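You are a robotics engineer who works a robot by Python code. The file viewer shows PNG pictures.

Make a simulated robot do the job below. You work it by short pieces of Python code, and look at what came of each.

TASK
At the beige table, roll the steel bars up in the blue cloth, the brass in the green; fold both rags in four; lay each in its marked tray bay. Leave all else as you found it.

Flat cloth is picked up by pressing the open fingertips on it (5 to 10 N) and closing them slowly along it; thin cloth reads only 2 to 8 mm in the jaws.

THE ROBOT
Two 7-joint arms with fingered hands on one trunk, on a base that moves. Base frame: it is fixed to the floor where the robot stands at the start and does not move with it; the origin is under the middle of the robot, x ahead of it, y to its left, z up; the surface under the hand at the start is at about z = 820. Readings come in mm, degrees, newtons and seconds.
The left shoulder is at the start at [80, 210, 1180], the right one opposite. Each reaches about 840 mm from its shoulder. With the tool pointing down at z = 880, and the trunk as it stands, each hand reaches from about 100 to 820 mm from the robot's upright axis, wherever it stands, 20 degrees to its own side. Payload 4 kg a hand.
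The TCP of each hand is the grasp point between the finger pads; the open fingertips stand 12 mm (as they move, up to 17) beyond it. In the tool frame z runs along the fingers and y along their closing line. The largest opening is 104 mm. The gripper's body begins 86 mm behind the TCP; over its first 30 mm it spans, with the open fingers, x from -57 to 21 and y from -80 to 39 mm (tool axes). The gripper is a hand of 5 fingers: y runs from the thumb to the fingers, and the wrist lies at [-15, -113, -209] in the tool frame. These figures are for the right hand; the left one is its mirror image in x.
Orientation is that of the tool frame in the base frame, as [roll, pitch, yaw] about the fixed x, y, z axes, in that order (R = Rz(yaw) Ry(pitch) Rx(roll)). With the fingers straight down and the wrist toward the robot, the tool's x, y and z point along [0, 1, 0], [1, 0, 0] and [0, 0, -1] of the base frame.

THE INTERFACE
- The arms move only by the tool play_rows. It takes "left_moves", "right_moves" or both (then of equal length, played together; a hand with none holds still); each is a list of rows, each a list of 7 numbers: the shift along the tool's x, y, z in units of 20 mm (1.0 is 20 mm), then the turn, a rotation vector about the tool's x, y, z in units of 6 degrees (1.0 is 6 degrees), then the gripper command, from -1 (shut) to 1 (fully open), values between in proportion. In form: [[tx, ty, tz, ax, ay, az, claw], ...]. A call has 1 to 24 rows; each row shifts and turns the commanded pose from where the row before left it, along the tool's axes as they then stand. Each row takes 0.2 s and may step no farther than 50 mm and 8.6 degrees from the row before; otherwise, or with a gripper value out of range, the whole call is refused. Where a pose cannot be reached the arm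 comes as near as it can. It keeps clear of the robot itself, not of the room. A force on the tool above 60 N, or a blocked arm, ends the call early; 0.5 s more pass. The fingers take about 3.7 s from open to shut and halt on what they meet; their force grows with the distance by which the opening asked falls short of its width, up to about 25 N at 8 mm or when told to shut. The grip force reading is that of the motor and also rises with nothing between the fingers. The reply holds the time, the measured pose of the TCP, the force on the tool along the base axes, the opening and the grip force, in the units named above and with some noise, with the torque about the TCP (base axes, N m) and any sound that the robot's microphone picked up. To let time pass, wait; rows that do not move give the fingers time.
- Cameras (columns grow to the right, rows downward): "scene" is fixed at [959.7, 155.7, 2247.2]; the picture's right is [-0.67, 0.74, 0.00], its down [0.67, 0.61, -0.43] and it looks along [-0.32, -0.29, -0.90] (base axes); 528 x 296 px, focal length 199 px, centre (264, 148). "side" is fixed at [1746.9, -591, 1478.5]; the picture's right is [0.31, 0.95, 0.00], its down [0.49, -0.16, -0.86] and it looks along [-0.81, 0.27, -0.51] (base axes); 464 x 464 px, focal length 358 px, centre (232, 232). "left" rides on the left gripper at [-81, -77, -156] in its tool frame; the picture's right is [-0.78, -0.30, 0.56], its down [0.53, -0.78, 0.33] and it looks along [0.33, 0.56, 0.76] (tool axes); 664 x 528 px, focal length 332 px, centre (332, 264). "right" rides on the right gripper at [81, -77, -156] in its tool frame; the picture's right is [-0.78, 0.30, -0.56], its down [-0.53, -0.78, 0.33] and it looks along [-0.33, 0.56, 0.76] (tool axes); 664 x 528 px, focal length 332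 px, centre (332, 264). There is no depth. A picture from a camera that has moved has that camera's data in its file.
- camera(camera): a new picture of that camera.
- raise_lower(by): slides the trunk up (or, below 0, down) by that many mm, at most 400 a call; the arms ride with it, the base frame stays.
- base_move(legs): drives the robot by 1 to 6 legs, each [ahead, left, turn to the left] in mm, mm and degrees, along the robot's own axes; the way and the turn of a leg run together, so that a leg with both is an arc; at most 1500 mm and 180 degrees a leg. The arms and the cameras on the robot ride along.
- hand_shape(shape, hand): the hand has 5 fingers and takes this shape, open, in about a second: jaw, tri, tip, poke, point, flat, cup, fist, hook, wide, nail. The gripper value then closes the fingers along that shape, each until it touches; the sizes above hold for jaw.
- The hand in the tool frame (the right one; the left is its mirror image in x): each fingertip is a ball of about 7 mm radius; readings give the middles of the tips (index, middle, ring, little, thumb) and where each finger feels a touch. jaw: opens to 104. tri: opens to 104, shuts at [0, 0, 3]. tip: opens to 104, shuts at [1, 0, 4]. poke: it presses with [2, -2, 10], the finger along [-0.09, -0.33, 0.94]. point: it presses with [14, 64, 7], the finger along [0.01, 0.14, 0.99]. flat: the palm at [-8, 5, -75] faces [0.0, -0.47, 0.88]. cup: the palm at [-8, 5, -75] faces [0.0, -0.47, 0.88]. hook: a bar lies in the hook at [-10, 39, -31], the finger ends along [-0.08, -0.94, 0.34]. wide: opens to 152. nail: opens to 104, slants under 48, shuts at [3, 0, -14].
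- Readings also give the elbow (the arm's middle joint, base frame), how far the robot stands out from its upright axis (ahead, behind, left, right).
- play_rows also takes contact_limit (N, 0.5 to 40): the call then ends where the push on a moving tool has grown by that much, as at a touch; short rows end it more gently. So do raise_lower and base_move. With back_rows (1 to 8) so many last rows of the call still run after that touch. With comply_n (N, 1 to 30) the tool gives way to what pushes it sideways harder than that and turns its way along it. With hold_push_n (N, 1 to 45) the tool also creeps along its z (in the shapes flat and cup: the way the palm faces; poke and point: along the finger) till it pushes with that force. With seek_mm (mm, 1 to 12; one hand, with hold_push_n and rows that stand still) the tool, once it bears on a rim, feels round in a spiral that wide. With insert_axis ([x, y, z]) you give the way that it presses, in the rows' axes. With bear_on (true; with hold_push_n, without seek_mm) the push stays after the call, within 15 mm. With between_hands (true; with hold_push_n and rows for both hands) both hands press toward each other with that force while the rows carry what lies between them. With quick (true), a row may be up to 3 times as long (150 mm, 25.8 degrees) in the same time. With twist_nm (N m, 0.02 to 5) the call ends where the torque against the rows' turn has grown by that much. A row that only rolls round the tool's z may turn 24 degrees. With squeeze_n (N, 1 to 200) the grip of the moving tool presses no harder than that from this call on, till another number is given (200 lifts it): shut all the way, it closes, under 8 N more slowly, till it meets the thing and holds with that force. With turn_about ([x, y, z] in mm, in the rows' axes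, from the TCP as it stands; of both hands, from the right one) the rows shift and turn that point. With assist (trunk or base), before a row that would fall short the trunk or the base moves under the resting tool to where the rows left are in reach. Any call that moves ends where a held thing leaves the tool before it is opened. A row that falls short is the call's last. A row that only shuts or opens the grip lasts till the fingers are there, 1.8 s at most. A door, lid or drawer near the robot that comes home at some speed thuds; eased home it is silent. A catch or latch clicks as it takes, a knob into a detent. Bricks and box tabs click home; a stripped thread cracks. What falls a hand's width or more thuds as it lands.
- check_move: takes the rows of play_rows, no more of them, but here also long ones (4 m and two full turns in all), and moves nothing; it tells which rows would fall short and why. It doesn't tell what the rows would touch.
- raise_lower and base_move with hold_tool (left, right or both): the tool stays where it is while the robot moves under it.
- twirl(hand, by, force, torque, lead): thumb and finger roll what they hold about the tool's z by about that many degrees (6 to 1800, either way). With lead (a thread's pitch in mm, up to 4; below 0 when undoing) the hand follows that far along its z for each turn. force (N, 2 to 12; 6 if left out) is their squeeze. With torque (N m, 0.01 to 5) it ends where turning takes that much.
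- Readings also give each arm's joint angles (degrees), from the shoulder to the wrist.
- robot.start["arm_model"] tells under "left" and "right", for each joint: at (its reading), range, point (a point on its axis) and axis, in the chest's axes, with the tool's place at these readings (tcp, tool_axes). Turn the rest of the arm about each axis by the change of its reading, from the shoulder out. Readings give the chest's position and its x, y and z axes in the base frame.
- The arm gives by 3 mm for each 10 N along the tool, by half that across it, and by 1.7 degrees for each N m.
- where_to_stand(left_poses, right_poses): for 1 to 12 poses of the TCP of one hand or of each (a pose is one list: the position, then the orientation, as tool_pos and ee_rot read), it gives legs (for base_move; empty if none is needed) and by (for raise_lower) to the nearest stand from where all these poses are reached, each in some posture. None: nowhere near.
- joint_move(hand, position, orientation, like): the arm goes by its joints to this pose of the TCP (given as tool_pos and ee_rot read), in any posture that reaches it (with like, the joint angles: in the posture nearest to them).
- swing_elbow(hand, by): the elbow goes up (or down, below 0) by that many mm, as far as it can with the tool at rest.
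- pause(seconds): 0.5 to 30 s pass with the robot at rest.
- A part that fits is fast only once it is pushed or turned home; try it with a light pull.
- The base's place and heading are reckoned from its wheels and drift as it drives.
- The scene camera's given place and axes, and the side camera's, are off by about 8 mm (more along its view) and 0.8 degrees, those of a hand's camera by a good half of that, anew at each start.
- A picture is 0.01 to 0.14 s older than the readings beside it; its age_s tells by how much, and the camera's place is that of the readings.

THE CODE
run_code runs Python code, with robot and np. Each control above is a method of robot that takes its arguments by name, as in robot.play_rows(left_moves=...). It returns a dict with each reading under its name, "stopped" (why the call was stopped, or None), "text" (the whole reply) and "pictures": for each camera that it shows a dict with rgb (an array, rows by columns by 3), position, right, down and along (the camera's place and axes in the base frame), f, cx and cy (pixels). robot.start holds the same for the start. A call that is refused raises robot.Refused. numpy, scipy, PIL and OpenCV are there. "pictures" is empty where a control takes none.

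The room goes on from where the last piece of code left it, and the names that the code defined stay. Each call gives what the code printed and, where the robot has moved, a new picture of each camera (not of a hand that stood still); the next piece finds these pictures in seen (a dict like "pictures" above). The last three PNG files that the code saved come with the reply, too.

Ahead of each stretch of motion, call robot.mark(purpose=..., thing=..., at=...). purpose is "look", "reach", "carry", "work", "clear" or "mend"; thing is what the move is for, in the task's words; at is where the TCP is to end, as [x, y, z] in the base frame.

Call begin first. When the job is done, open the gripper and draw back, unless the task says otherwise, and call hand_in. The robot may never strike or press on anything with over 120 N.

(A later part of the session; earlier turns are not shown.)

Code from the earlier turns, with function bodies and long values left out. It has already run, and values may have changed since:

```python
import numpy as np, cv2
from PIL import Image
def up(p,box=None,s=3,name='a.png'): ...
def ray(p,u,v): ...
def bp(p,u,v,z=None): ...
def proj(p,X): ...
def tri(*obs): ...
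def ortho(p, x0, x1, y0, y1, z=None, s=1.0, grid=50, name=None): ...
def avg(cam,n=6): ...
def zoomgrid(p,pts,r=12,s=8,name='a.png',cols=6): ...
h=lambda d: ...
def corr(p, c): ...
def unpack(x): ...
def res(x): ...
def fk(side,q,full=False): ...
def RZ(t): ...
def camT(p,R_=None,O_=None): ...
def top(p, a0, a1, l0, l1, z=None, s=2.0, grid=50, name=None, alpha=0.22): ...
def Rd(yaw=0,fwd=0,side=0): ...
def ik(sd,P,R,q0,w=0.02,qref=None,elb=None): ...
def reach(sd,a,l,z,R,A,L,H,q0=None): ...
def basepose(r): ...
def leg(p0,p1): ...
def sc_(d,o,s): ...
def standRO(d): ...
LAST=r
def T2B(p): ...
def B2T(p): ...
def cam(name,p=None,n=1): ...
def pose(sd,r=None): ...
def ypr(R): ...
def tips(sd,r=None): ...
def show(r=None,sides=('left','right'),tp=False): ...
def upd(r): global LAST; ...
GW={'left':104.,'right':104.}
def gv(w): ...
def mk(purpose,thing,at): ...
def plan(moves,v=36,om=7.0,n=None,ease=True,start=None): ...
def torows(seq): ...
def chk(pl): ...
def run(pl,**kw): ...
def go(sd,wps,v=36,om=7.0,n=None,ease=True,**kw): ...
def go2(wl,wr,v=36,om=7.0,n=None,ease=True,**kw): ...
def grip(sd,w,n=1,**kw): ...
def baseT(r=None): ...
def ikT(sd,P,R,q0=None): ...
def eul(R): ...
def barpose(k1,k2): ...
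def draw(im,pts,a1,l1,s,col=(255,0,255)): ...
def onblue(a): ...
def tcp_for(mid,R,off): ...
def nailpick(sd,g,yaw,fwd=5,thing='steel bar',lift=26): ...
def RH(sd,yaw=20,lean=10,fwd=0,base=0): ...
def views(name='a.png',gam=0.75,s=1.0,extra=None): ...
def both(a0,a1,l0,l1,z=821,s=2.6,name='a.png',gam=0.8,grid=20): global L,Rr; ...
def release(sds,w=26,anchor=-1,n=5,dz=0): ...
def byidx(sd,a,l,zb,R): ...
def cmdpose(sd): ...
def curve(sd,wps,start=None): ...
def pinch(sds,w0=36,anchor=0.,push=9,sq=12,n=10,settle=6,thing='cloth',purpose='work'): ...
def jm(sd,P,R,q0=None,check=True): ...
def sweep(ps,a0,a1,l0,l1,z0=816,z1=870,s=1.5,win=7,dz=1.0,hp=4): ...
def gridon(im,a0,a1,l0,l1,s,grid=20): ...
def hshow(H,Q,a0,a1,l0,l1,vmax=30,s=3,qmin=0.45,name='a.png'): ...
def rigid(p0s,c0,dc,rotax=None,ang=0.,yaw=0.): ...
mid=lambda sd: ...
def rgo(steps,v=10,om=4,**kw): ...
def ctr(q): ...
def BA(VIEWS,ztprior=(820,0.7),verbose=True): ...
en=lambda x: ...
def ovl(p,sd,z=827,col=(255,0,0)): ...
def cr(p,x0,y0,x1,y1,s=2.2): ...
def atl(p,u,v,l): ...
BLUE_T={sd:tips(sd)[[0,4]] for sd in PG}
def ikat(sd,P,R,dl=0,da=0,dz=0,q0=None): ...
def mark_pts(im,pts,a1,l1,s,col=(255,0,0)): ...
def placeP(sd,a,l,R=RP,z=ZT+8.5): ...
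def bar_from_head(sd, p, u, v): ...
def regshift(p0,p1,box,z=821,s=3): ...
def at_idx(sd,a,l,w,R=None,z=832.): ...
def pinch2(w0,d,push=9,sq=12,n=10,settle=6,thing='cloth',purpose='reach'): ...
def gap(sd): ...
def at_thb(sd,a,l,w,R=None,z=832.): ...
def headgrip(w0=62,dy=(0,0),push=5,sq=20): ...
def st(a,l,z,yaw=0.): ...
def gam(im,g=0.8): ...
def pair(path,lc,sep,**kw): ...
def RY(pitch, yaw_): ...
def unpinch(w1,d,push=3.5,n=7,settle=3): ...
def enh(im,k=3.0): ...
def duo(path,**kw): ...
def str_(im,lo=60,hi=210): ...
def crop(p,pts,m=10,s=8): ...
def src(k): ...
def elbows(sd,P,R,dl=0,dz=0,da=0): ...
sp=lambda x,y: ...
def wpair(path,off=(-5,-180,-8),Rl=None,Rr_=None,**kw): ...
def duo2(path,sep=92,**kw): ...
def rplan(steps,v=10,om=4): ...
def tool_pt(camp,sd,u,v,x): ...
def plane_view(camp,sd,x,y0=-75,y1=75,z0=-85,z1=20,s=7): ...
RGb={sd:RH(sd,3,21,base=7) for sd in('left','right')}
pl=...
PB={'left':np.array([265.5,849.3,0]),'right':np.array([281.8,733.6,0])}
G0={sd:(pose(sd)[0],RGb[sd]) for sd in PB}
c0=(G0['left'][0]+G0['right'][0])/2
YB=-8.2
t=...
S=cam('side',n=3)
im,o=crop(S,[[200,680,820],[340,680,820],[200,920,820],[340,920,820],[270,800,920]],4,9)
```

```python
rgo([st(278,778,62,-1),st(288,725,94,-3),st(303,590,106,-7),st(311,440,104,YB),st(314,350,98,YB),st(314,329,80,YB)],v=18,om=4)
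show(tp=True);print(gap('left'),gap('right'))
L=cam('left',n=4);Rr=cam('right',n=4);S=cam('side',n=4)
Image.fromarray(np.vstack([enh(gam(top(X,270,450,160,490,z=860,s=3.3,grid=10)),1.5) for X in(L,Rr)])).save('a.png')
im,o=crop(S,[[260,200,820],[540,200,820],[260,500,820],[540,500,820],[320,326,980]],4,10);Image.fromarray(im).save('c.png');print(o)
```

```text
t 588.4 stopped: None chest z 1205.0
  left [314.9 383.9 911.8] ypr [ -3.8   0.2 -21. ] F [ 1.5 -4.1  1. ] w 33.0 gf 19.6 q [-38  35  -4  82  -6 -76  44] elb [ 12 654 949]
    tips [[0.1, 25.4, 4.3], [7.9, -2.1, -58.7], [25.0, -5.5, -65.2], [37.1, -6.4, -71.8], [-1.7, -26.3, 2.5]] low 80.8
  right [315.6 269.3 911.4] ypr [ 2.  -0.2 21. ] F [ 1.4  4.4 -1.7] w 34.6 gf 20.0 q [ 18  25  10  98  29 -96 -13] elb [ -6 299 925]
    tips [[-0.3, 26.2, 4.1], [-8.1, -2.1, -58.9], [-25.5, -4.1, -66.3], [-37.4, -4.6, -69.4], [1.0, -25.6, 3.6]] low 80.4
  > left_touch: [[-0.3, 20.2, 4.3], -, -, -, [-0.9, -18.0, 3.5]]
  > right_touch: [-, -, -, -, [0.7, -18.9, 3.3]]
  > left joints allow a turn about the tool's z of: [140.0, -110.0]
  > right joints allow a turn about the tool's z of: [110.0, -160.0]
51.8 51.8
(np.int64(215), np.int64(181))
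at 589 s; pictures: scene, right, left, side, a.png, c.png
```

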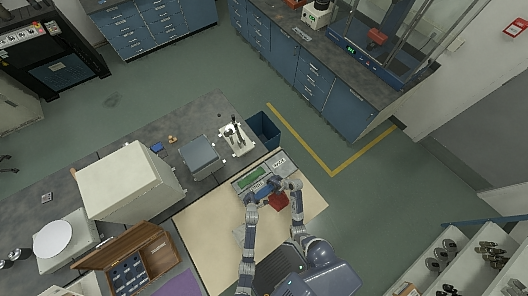

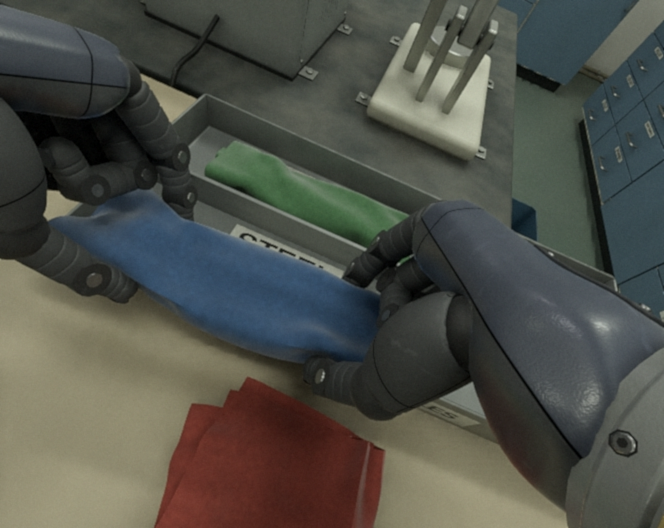

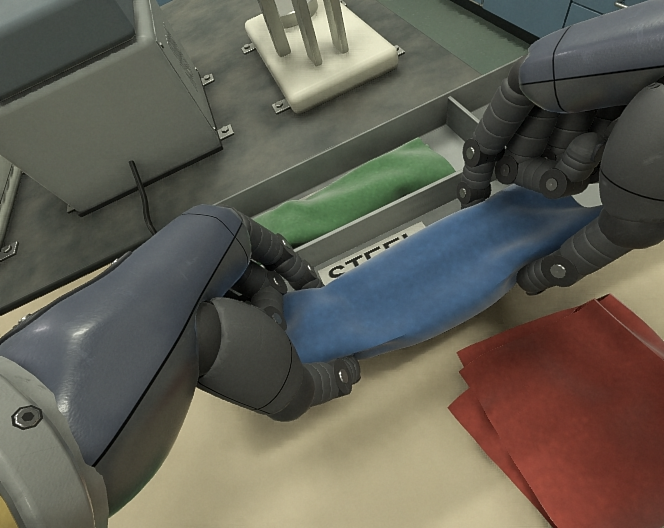

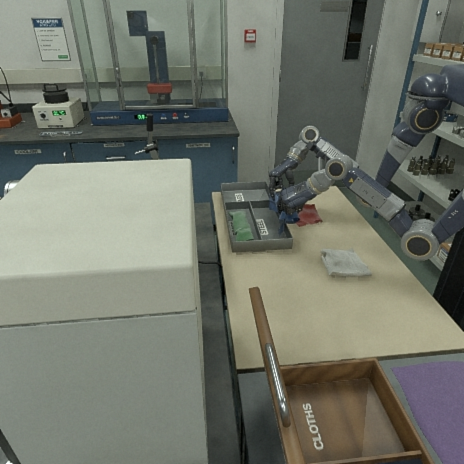

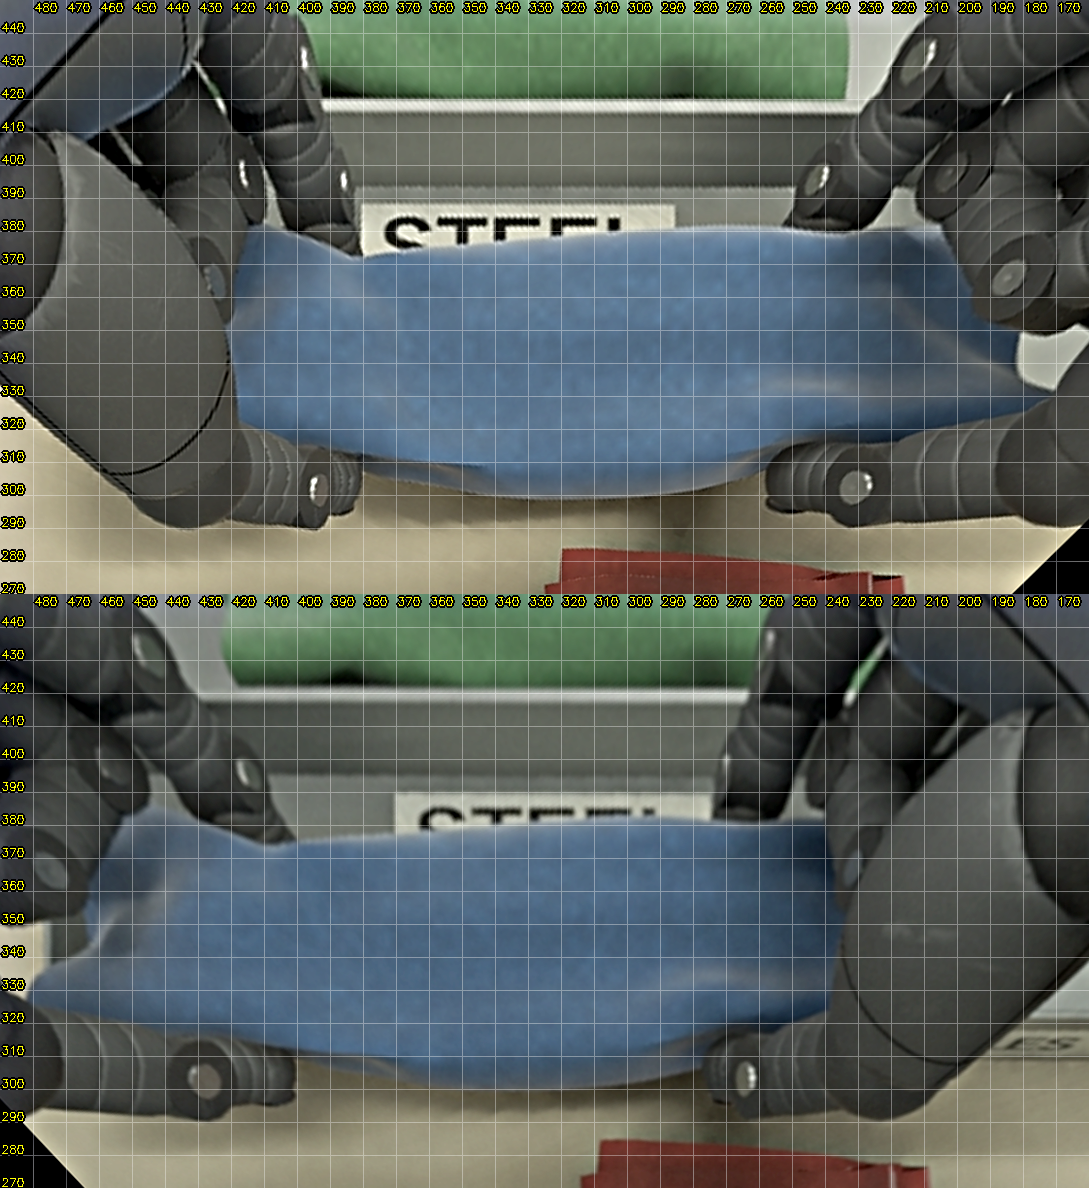

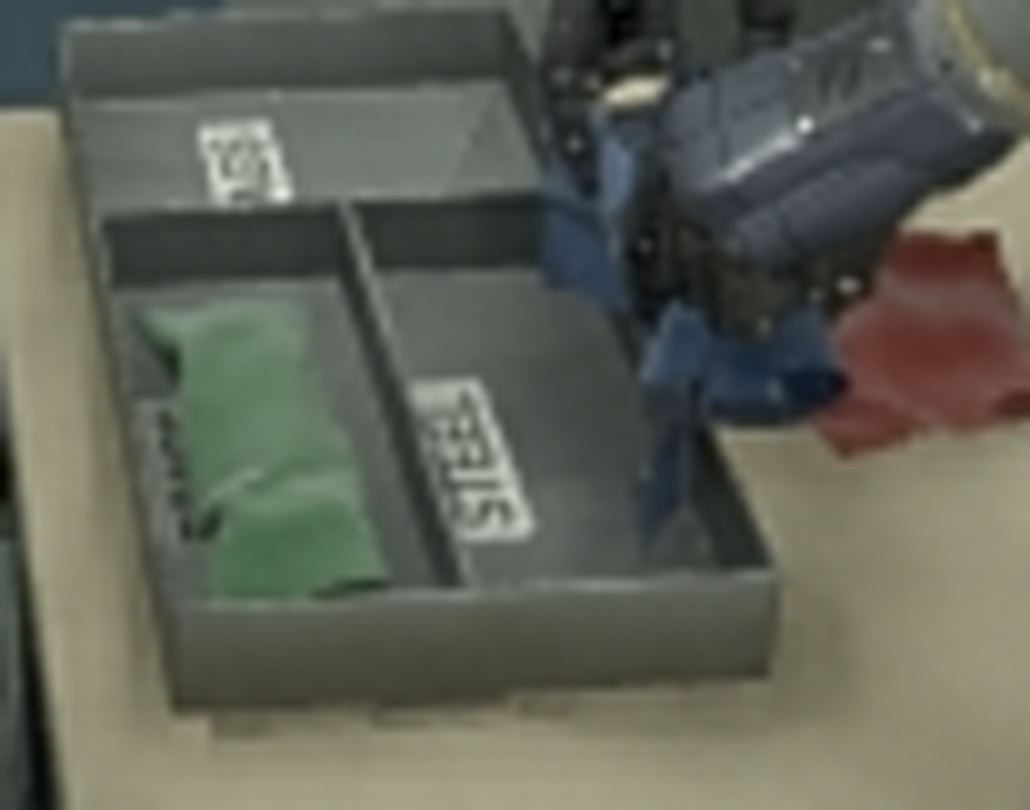

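```python
rgo([st(315,330,60,YB),st(319,330,48,YB),st(339,330,45,YB),st(361,330,44,YB)],v=11);show(tp=True);print(gap('left'),gap('right'))
for sd in PB: print(sd,tips(sd)[[0,4]].round(1))
L=cam('left',n=4);Rr=cam('right',n=4)
Image.fromarray(np.vstack([enh(gam(top(X,295,450,160,490,z=860,s=3.6,grid=10)),1.5) for X in(L,Rr)])).save('a.png')
```

```text
t 590.9 stopped: None chest z 1205.0
  left [360.7 387.7 876.5] ypr [ -4.3   0.2 -21. ] F [ 1.5 -4.1 -0.2] w 33.0 gf 20.0 q [-35  38  -2  70  -4 -66  40] elb [ 27 654 957]
    tips [[0.1, 25.4, 4.3], [7.9, -2.1, -58.7], [25.0, -5.5, -65.2], [37.1, -6.4, -71.8], [-2.3, -26.2, 3.2]] low 45.5
  right [361.8 272.9 875.9] ypr [ 2.  -0.2 21. ] F [-0.3  4.2 -1.9] w 34.6 gf 19.7 q [ 16  28   9  85  28 -86 -15] elb [  8 298 932]
    tips [[-0.3, 26.2, 4.1], [-8.1, -2.1, -58.9], [-25.5, -4.1, -66.3], [-37.4, -4.6, -69.4], [1.0, -25.6, 3.6]] low 44.9
  > left_touch: [[0.2, 20.6, 3.7], -, -, -, [-0.7, -18.7, 3.5]]
  > right_touch: [-, -, -, -, [1.5, -19.0, 2.8]]
  > left joints allow a turn about the tool's z of: [110.0, -80.0]
  > right joints allow a turn about the tool's z of: [160.0, -110.0]
51.7 51.8
left [[386.  384.3 872.5]
 [334.4 386.3 874.3]]
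right [[387.9 275.  871.9]
 [336.1 274.2 873. ]]
at 591 s; pictures: scene, right, left, side, a.png
```

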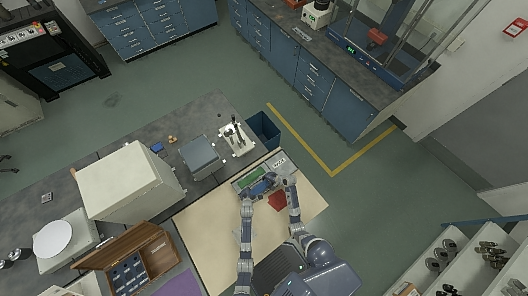

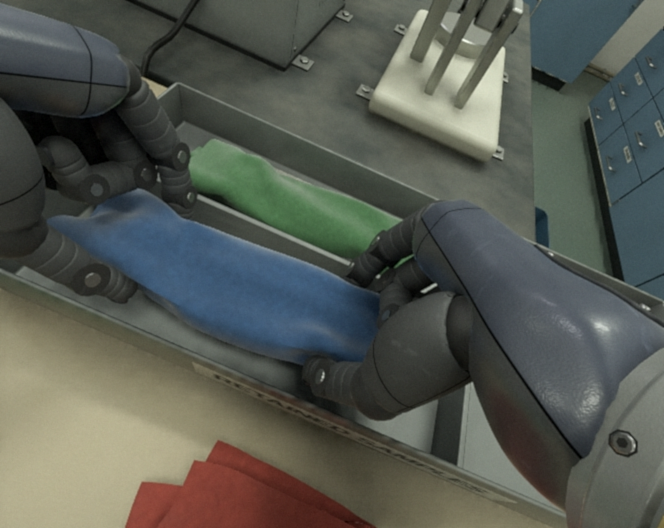

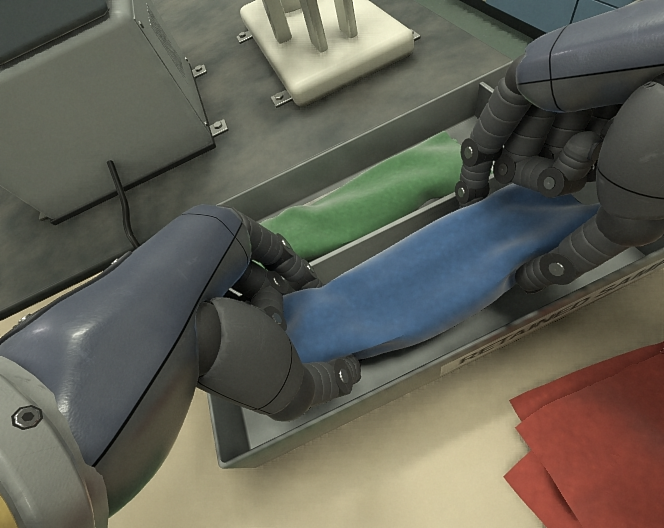

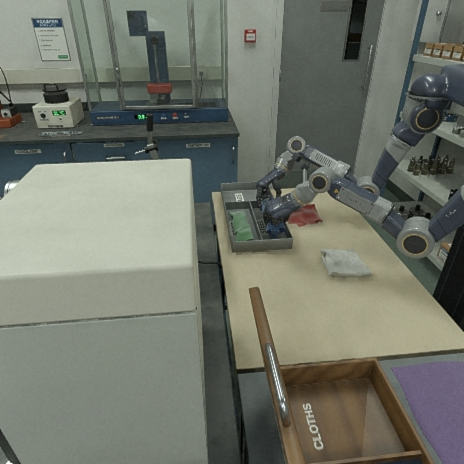

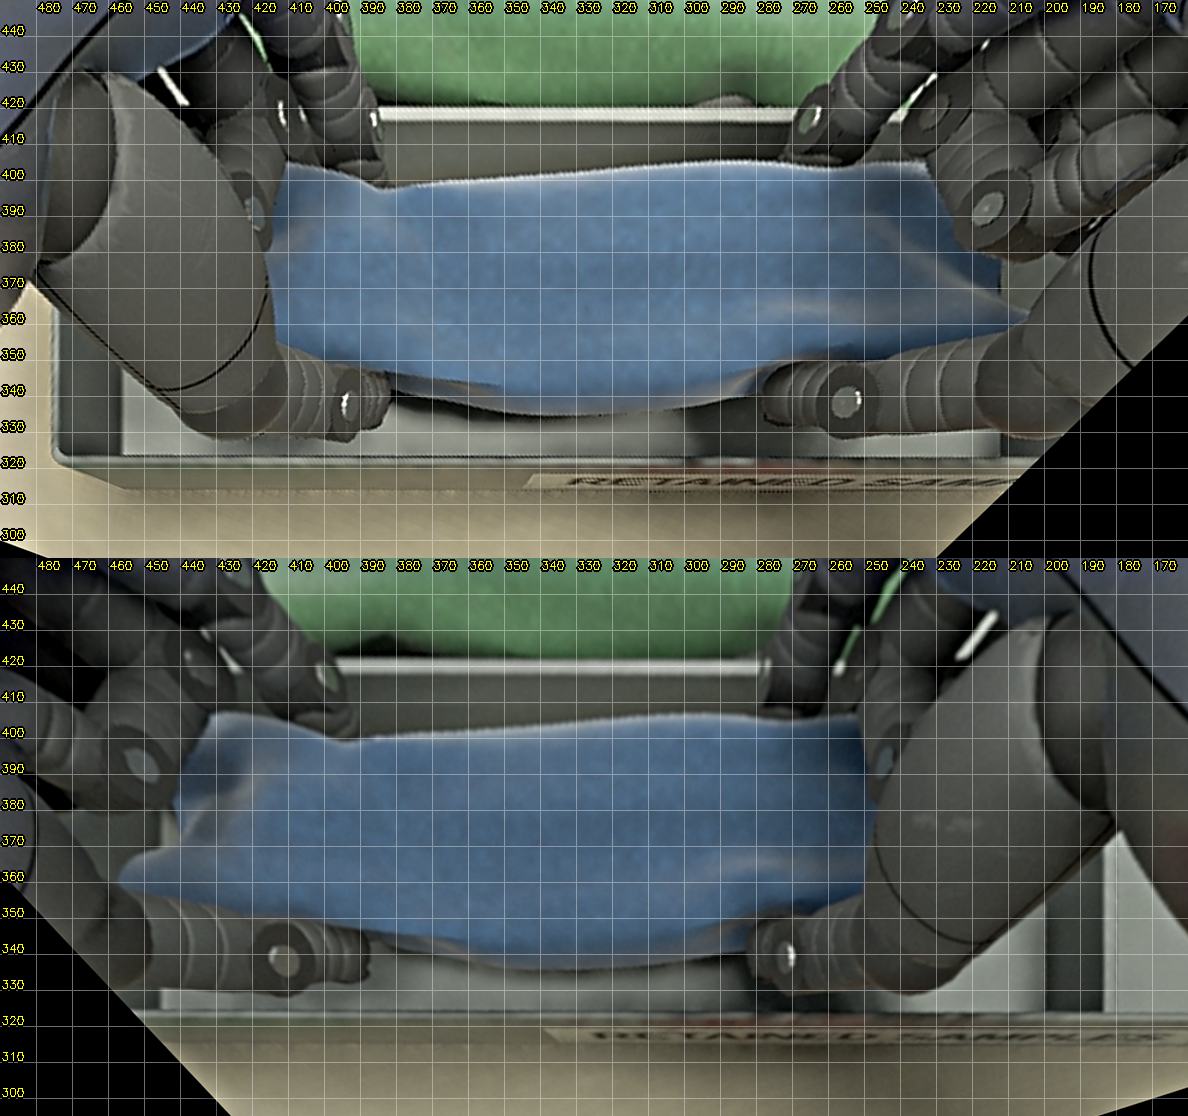

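```python
YB=-8.7
rgo([st(366,330,31,YB),st(369.6,330,18,YB),st(370,330,4.5,YB)],v=6,contact_limit=8);show(tp=True);print(gap('left'),gap('right'))
L=cam('left',n=3);Rr=cam('right',n=3)
Image.fromarray(np.vstack([enh(gam(top(X,295,450,160,490,z=832,s=3.6,grid=10),0.65),1.5) for X in(L,Rr)])).save('a.png')
```

```text
t 593.1 stopped: None chest z 1205.0
  left [370.6 387.6 837.3] ypr [ -4.7   0.2 -20.9] F [ 3.5 -3.4  2.7] w 33.0 gf 19.7 q [-34  37  -2  63  -3 -59  39] elb [ 25 658 954]
    tips [[0.1, 25.4, 4.3], [7.9, -2.1, -58.7], [25.0, -5.5, -65.2], [37.1, -6.4, -71.8], [-0.6, -25.8, 3.1]] low 6.3
  right [369.9 273.  836.4] ypr [ 1.1  0.2 21.3] F [ 0.2 -0.4  1. ] w 34.6 gf 20.5 q [ 15  26   9  80  28 -78 -18] elb [ -2 303 927]
    tips [[-0.3, 26.2, 4.1], [-8.1, -2.1, -58.9], [-25.5, -4.1, -66.3], [-37.4, -4.6, -69.4], [1.0, -25.6, 3.6]] low 5.6
  > left_touch: [[-0.3, 20.0, 3.7], -, -, -, [-1.2, -19.3, 3.1]]
  > right_touch: [-, -, -, -, [-1.5, -21.5, 6.1]]
  > left joints allow a turn about the tool's z of: [90.0, -70.0]
  > right joints allow a turn about the tool's z of: [150.0, -90.0]
51.2 51.8
at 593 s; pictures: scene, right, left, side, a.png
```

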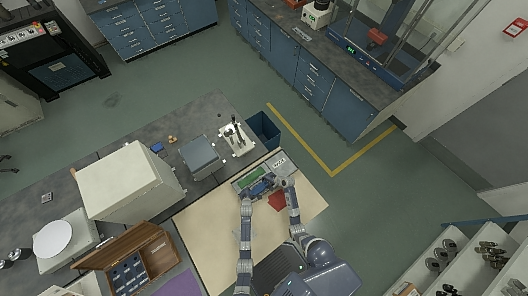

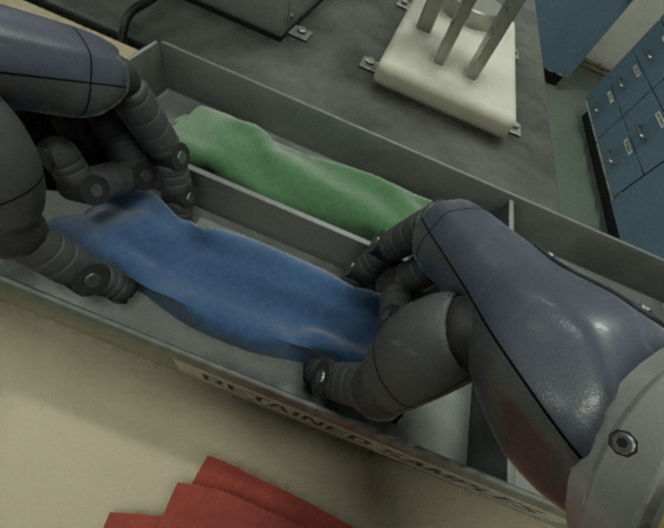

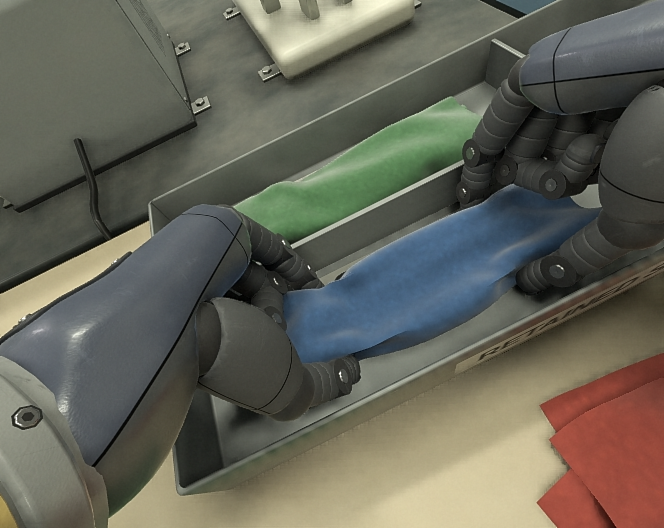

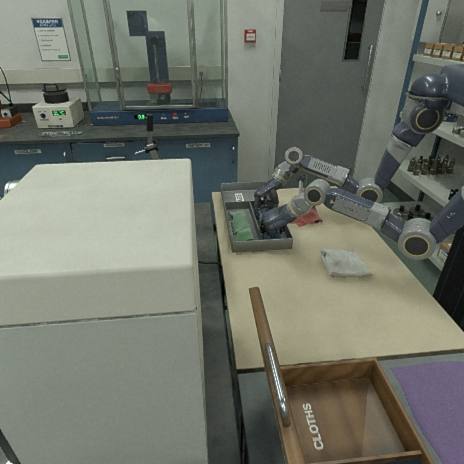

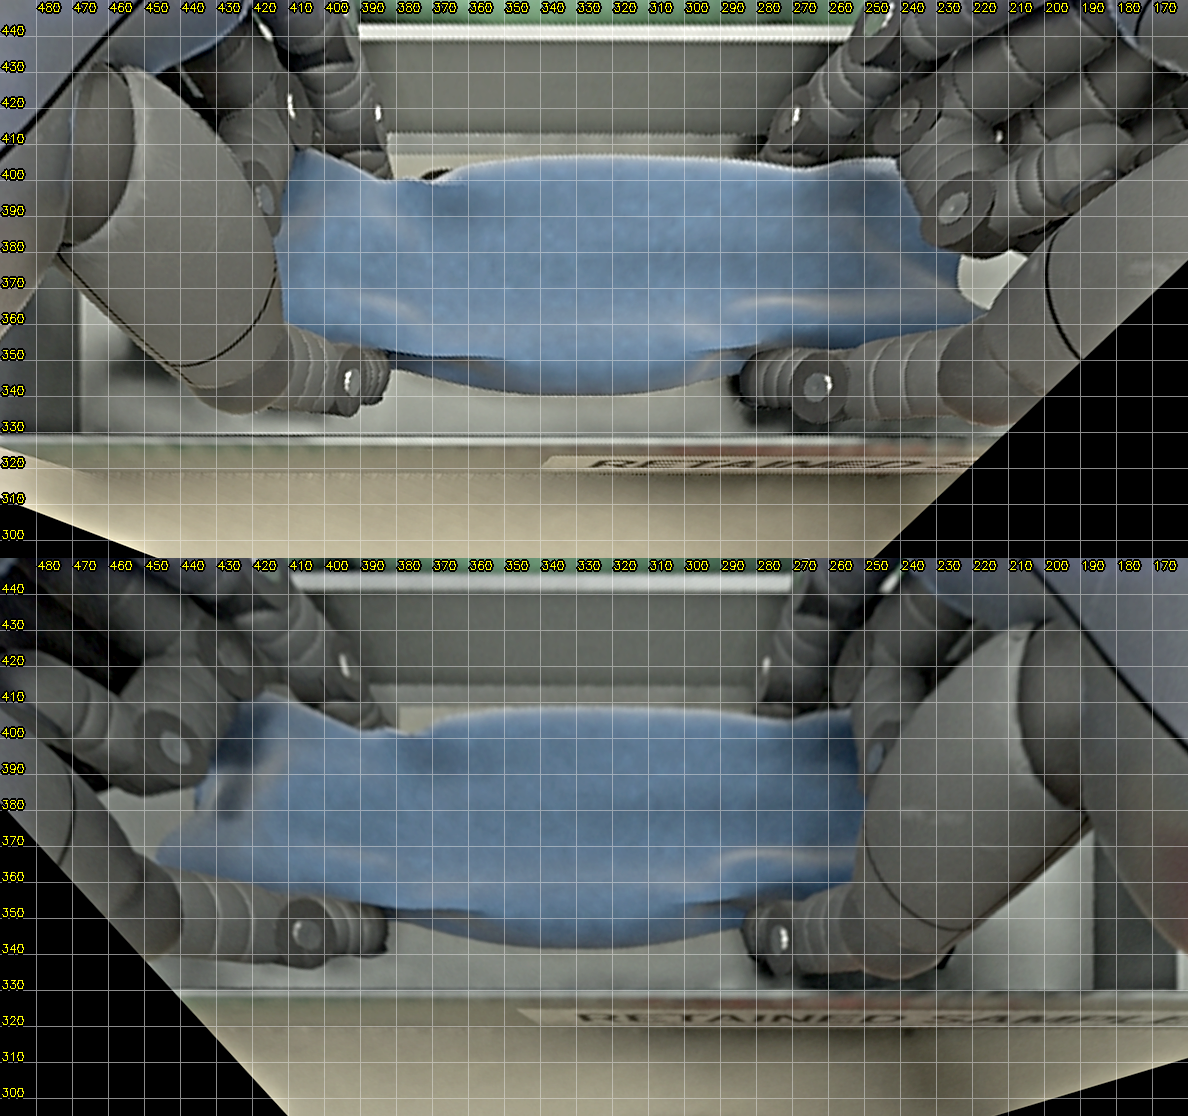

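```python
mk('clear','blue cloth roll',[340,400,908])
GW['left']=GW['right']=34
grip(['left','right'],42,n=2);show(tp=True)
pl_,Rl_=pose('left');pr_,Rr2=pose('right')
go2([(pl_+[0,0,10],Rl_,46),(pl_+[-1,0,28],Rl_,53),(pl_+[-2,0,48],Rl_,56),(pl_+[-26,22,76],Rl_,56)],
    [(pr_+[0,0,10],Rr2,46),(pr_+[-1,0,28],Rr2,53),(pr_+[-2,0,48],Rr2,56),(pr_+[-26,8,76],Rr2,54)],v=12)
show()
L=cam('left',n=4);Rr=cam('right',n=4)
Image.fromarray(np.vstack([enh(gam(top(X,300,530,160,490,z=832,s=3,grid=10),0.65),1.5) for X in(L,Rr)])).save('a.png')
qr=np.array(LAST['right_joint angles'])
for nm,P,y in[('white pick',[185,627,832],90),('white up',[185,600,975],90),('mid',[280,330,995],40),('bay hi',[380,95,990],0),('bay end',[484,95,845],0),('bay end',[484,95,845],-15),('red pick',[225,220,832],90),('red up',[235,215,975],80),('red hi',[470,95,975],0),('red end',[362,95,848],0)]:
    print(nm,y,ikat('right',P,Rd(y),q0=qr))
```

```text
t 595.2 stopped: None chest z 1205.0
  left [370.1 389.2 836.9] ypr [ -4.7   0.1 -20.9] F [ 1.  -3.2  2.9] w 41.9 gf 0.0 q [-34  37  -2  63  -3 -59  39] elb [ 25 659 954]
    tips [[0.0, 28.5, 4.2], [8.8, -4.0, -46.9], [25.5, -6.8, -56.3], [36.4, -7.8, -61.7], [-0.9, -28.9, 4.0]] low 6.0
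  right [369.2 272.4 836.6] ypr [ 1.1  0.2 21.2] F [ 1.2 -1.9  2.5] w 41.6 gf 0.1 q [ 15  26   9  80  28 -78 -18] elb [ -2 302 927]
    tips [[0.0, 27.9, 4.0], [-8.3, -4.1, -47.7], [-25.4, -7.8, -55.4], [-35.9, -8.6, -62.5], [-0.3, -29.2, 3.0]] low 6.0
  > left_mean force: [-2.04, -1.97, 2.82]
  > left_touch: [-, -, -, -, [4.4, -31.0, 12.0]]
  > right_mean force: [-1.42, -0.75, 1.88]
  > right_touch: [-, -, -, -, [-4.8, -30.5, 10.9]]
  > left joints allow a turn about the tool's z of: [100.0, -70.0]
  > right joints allow a turn about the tool's z of: [150.0, -90.0]
t 598.2 stopped: None chest z 1205.0
  left [344.2 411.4 913. ] ypr [ -4.7   0.1 -20.9] F [ 1.8 -0.5  0.7] w 55.4 gf 0.0 q [-33  37  -2  80  -2 -75  37] elb [ 24 661 952]
  right [343.6 282.3 912.4] ypr [ 1.   0.3 21.2] F [ 1.8  0.4 -2. ] w 54.7 gf 0.0 q [ 15  28   9  94  27 -92 -10] elb [  7 300 931]
  > left joints allow a turn about the tool's z of: [130.0, -100.0]
  > right joints allow a turn about the tool's z of: [170.0, -120.0]
white pick 90 ([-15, 22, -20, 89, 37, -86, -49], np.float64(0.0), [-19, 348, 920])
white up 90 ([-13, 37, -17, 101, 45, -109, -35], np.float64(0.0), [50, 363, 955])
mid 40 ([22, 37, -9, 107, 38, -113, -29], np.float64(0.0), [38, 264, 953])
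bay hi 0 ([31, 52, 3, 74, 17, -94, -28], np.float64(0.0), [79, 213, 1005])
bay end 0 ([27, 58, 2, 33, 18, -59, -33], np.float64(0.0), [105, 220, 1030])
bay end -15 ([24, 55, 0, 39, 7, -57, -11], np.float64(0.0), [99, 234, 1015])
red pick 90 ([55, 35, -35, 76, 58, -113, -97], np.float64(0.0), [-32, 195, 949])
red up 80 ([62, 53, -45, 86, 82, -113, -68], np.float64(0.0), [-17, 118, 1015])
red hi 0 ([28, 64, 1, 48, 16, -79, -27], np.float64(0.0), [118, 209, 1055])
red end 0 ([31, 36, 7, 72, 18, -77, -36], np.float64(0.0), [25, 251, 950])
at 598 s; pictures: scene, right, left, side, a.png
```

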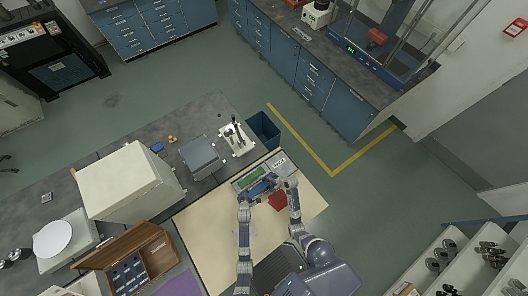

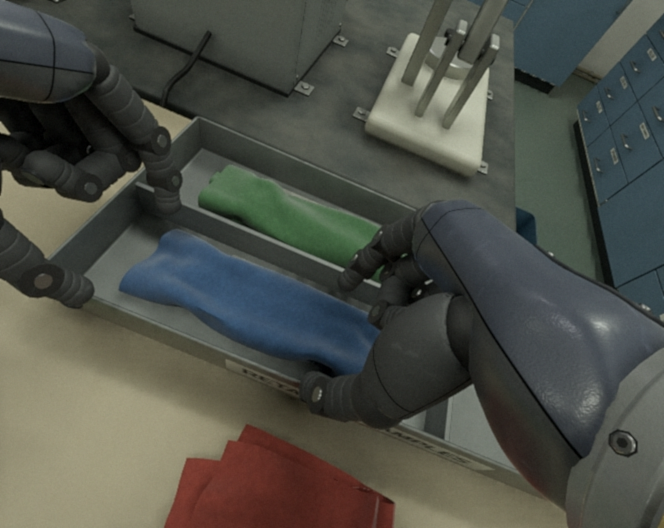

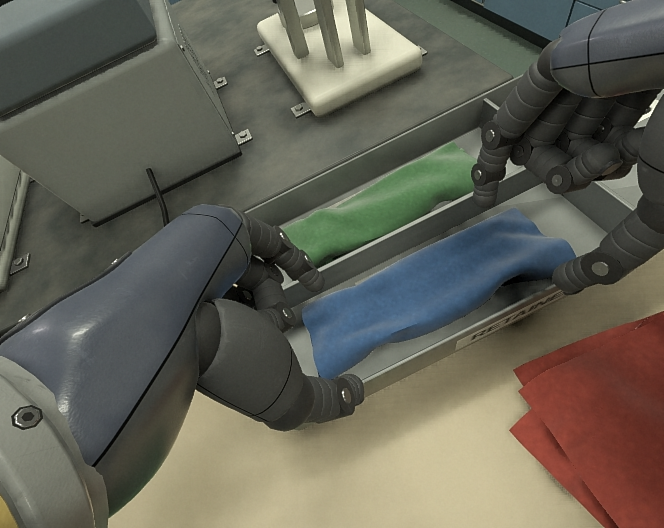

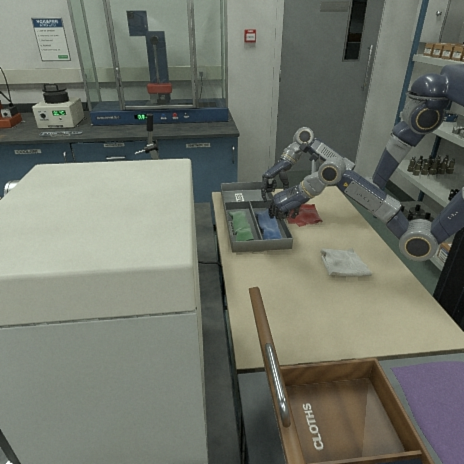

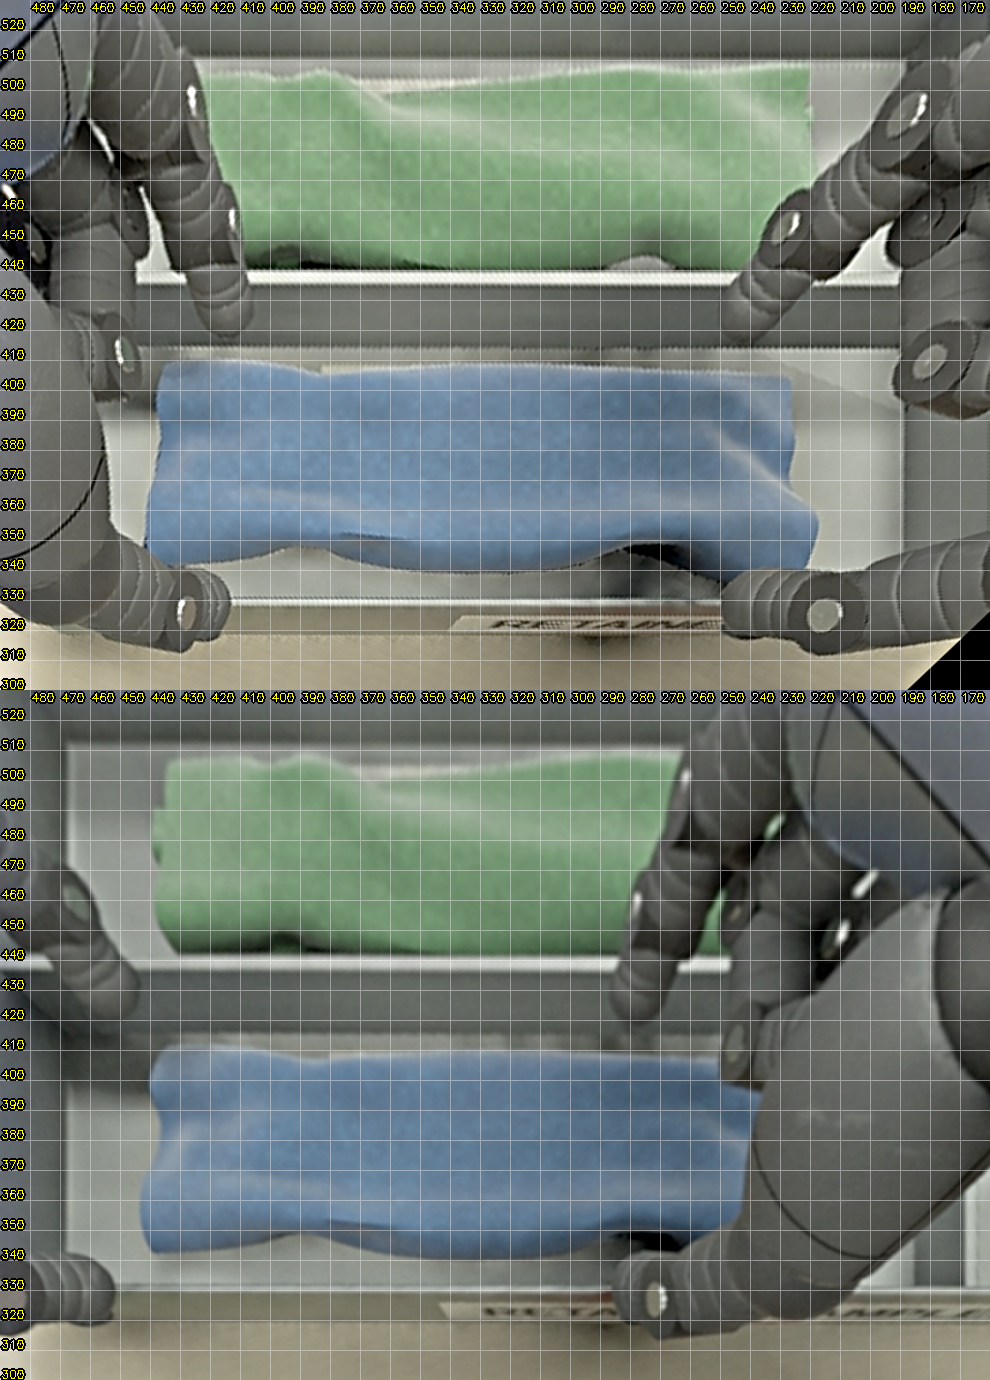

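```python
for dz in(0,60,100):
  print('chest',1205+dz)
  for nm,P,R in[('red pick',[225,220,832],Rd(90,0,-12)),('red up',[235,215,975],Rd(70,0,-12)),('red mid',[340,130,995],Rd(25,5,-5)),('red hi',[470,95,950],Rd(0,10)),('red end',[362,95,848],Rd(0)),('white pick',[185,627,832],Rd(90)),('white up',[185,600,975],Rd(85,0,-5)),('mid',[300,330,995],Rd(40,5)),('bay hi',[380,95,990],Rd(0,5)),('bay end',[484,95,855],Rd(0,12))]:
    print('  ',nm,ikat('right',P,R,dz=dz,q0=qr))
Image.fromarray(np.hstack([enh(gam(top(X,150,310,180,350,z=826,s=4,grid=10)),2) for X in(L,Rr)])).save('a.png')
C=cam('scene',n=8);top(C,100,560,-20,680,z=826,s=1.8,grid=50,name='b.png');
```

```text
chest 1205
   red pick ([50, 25, -20, 85, 50, -113, -108], np.float64(0.0), [-48, 240, 926])
   red up ([60, 40, -30, 100, 66, -113, -68], np.float64(0.0), [-31, 170, 964])
   red mid ([34, 46, 5, 84, 32, -103, -49], np.float64(0.0), [56, 217, 984])
   red hi ([28, 53, 5, 58, 20, -70, -31], np.float64(0.0), [91, 225, 1010])
   red end ([31, 36, 7, 72, 18, -77, -36], np.float64(0.0), [25, 251, 950])
   white pick ([-15, 22, -20, 89, 37, -86, -49], np.float64(0.0), [-19, 348, 920])
   white up ([-13, 35, -20, 107, 39, -106, -32], np.float64(0.0), [40, 358, 948])
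   mid ([17, 36, 0, 104, 36, -110, -34], np.float64(0.0), [40, 284, 950])
   bay hi ([31, 49, 5, 78, 19, -91, -29], np.float64(0.0), [69, 221, 992])
   bay end ([27, 48, 6, 47, 24, -54, -40], np.float64(0.0), [76, 236, 991])
chest 1265
   red pick ([35, 21, 1, 78, 38, -109, -121], np.float64(0.0), [-41, 280, 977])
   red up ([51, 29, -19, 98, 53, -113, -81], np.float64(0.0), [-38, 226, 993])
   red mid ([33, 39, 6, 83, 31, -95, -55], np.float64(0.0), [33, 236, 1020])
   red hi ([27, 49, 5, 54, 22, -62, -35], np.float64(0.0), [77, 233, 1053])
   red end ([30, 33, 7, 65, 19, -68, -40], np.float64(0.0), [13, 259, 1002])
   white pick ([-15, 18, -20, 82, 36, -78, -56], np.float64(0.0), [-38, 343, 974])
   white up ([-12, 25, -21, 105, 34, -97, -39], np.float64(0.0), [-3, 346, 986])
   mid ([16, 27, 1, 103, 34, -101, -41], np.float64(0.0), [-1, 298, 988])
   bay hi ([31, 42, 6, 77, 19, -83, -33], np.float64(0.0), [48, 237, 1029])
   bay end ([27, 48, 7, 37, 29, -45, -47], np.float64(0.0), [74, 237, 1048])
chest 1305
   red pick ([35, 20, 2, 71, 36, -103, -126], np.float64(0.0), [-45, 284, 1016])
   red up ([36, 23, 0, 96, 42, -113, -92], np.float64(0.0), [-33, 271, 1021])
   red mid ([33, 35, 7, 81, 31, -90, -58], np.float64(0.0), [19, 247, 1048])
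   red hi ([27, 47, 6, 49, 23, -57, -39], np.float64(0.0), [71, 237, 1086])
   red end ([30, 31, 8, 58, 20, -61, -43], np.float64(0.0), [9, 261, 1039])
   white pick ([-16, 17, -19, 76, 37, -71, -60], np.float64(0.0), [-45, 342, 1012])
   white up ([-12, 20, -21, 102, 32, -91, -44], np.float64(0.0), [-29, 340, 1017])
   mid ([15, 21, 1, 100, 34, -95, -46], np.float64(0.0), [-25, 306, 1019])
   bay hi ([30, 38, 7, 74, 20, -78, -35], np.float64(0.0), [35, 246, 1057])
   bay end ([27, 49, 9, 27, 33, -38, -55], np.float64(0.0), [78, 235, 1093])
at 598 s; pictures: a.png, b.png
```

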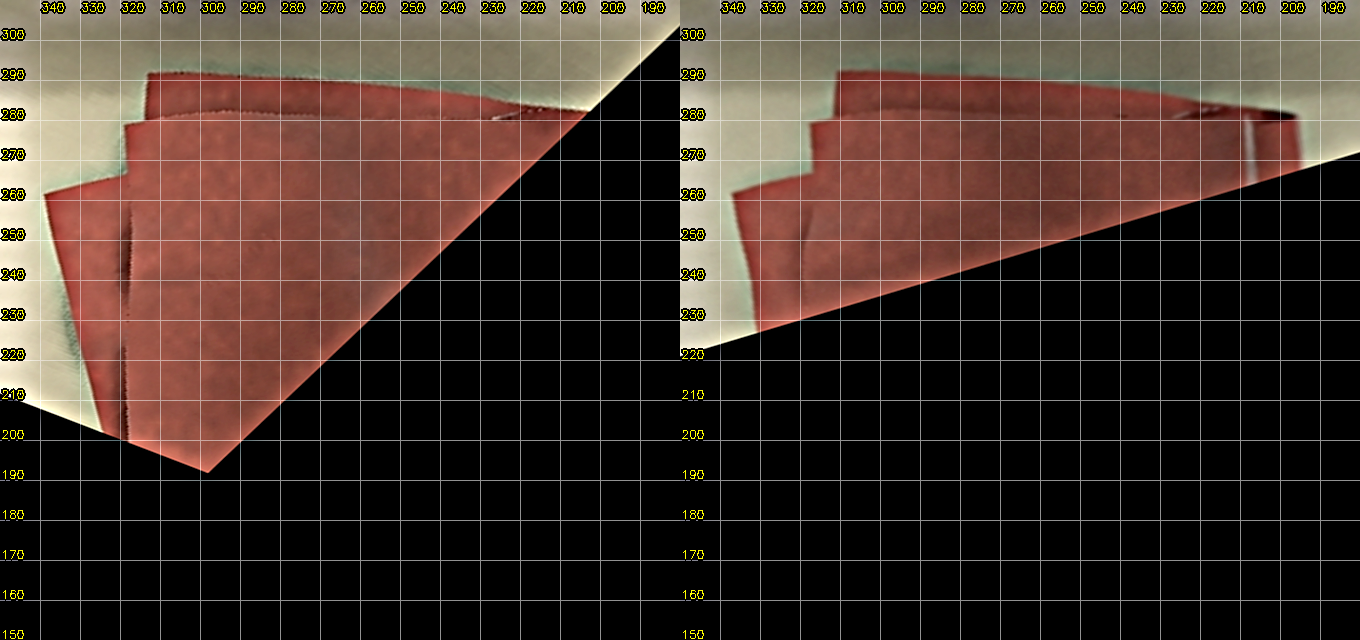

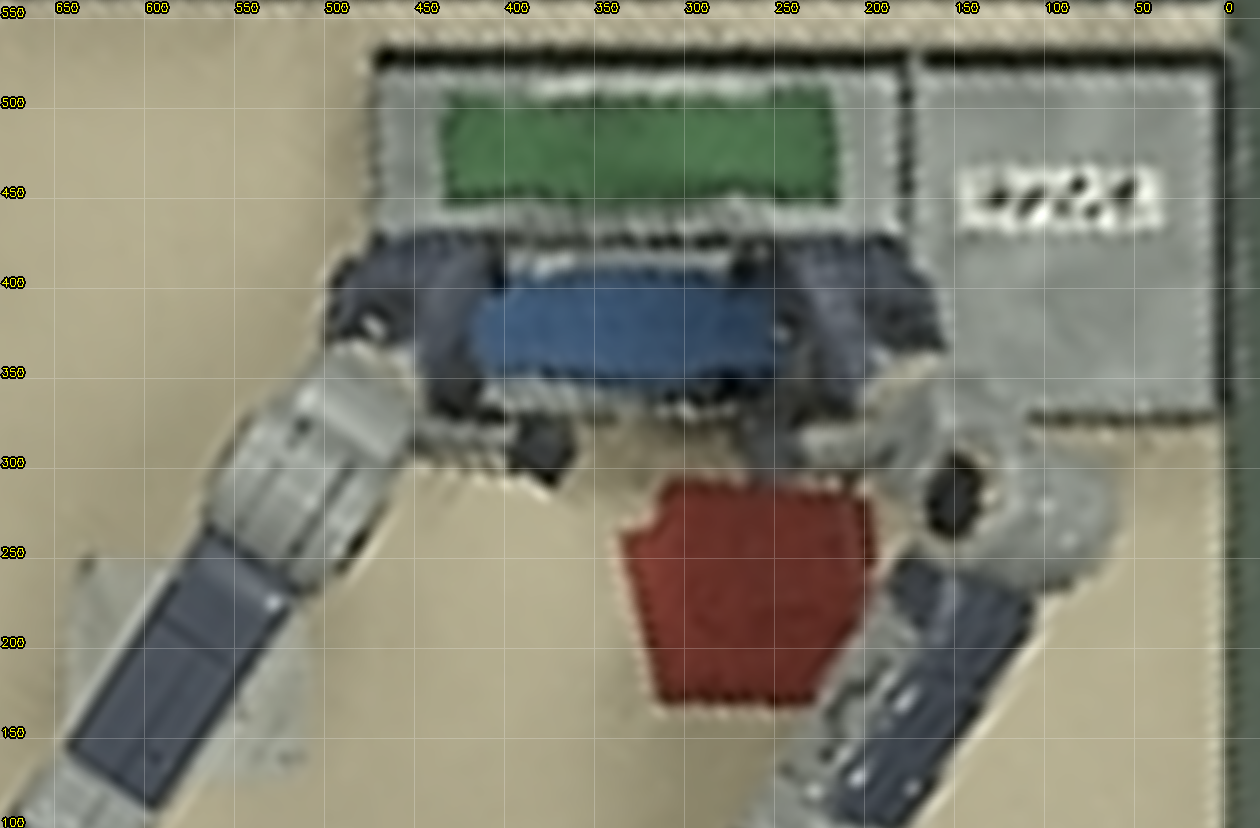

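```python
mk('reach','red rag',[226,216,832])
upd(robot.raise_lower(by=92));show()
RR=Rd(88,0,-10)
pl=plan({'left':[([250,640,1000],RH('left',10,16),60),([170,850,985],RH('left',10,10),70)],'right':[([275,245,935],Rd(50,0,2),44),([224,214,878],RR,40)]},v=34,om=7)
t=chk(pl)
if 'every row' in t:
    run(pl);show(tp=True);print(tips('right')[[0,4]].round(1))
    R1_=Rr;Rr=cam('right',n=6);RV=Rr
    Image.fromarray(enh(gam(top(Rr,150,310,170,350,z=826,s=5,grid=10)),2)).save('a.png')
```

```text
t 599.9 stopped: None chest z 1296.4
  left [ 344.8  411.9 1003.6] ypr [ -4.8  -0.  -20.9] F [-0.5  0.5  2.5] w 55.4 gf 0.1 q [-34  37   0  80  -3 -75  37] elb [  22  658 1044]
  right [ 344.   282.5 1003.7] ypr [ 1.   0.3 21.3] F [ 0.9  1.3 -0.4] w 54.7 gf 0.1 q [ 16  28   8  94  27 -92 -10] elb [   7  299 1022]
check(16 rows): every row is in reach
left fingertips at the last pose, as now bent (base frame): [[1284.0, -51.0, 982.0], [1314.0, -21.0, 1031.0], [1332.0, -25.0, 1037.0], [1344.0, -29.0, 1041.0], [1312.0, 14.0, 983.0]]
right fingertips at the last pose, as now bent (base frame): [[697.0, 53.0, 875.0], [661.0, 63.0, 928.0], [654.0, 49.0, 938.0], [651.0, 40.0, 946.0], [630.0, 70.0, 876.0]]
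t 604.1 stopped: None chest z 1296.4
  left [170.7 849.9 986.7] ypr [-10.   -0.3 -10.2] F [ 0.3 -0.3  2.9] w 72.0 gf 0.1 q [  15    8   31  119   33 -108  -37] elb [-84 747 997]
    tips [[0.0, 42.0, 3.2], [8.8, -4.0, -46.9], [25.5, -6.8, -56.3], [36.4, -7.8, -61.7], [0.1, -42.5, 2.9]] low 156.3
  right [223.6 214.1 879.5] ypr [ 87.9  -0.3 -10. ] F [ 1.9  0.8 -0.6] w 41.3 gf 0.0 q [  38   22   -2   80   39 -112 -116] elb [ -39  272 1011]
    tips [[0.4, 26.4, 4.2], [-8.3, -4.4, -47.1], [-24.7, -6.7, -55.2], [-35.9, -8.2, -61.0], [0.3, -28.8, 3.2]] low 48.2
  > left joints allow a turn about the tool's z of: [20.0, -260.0]
  > right joints allow a turn about the tool's z of: [210.0, -130.0]
[[224.9 240.4 875.2]
 [222.8 185.3 876.4]]
at 604 s; pictures: scene, right, left, side, a.png
```

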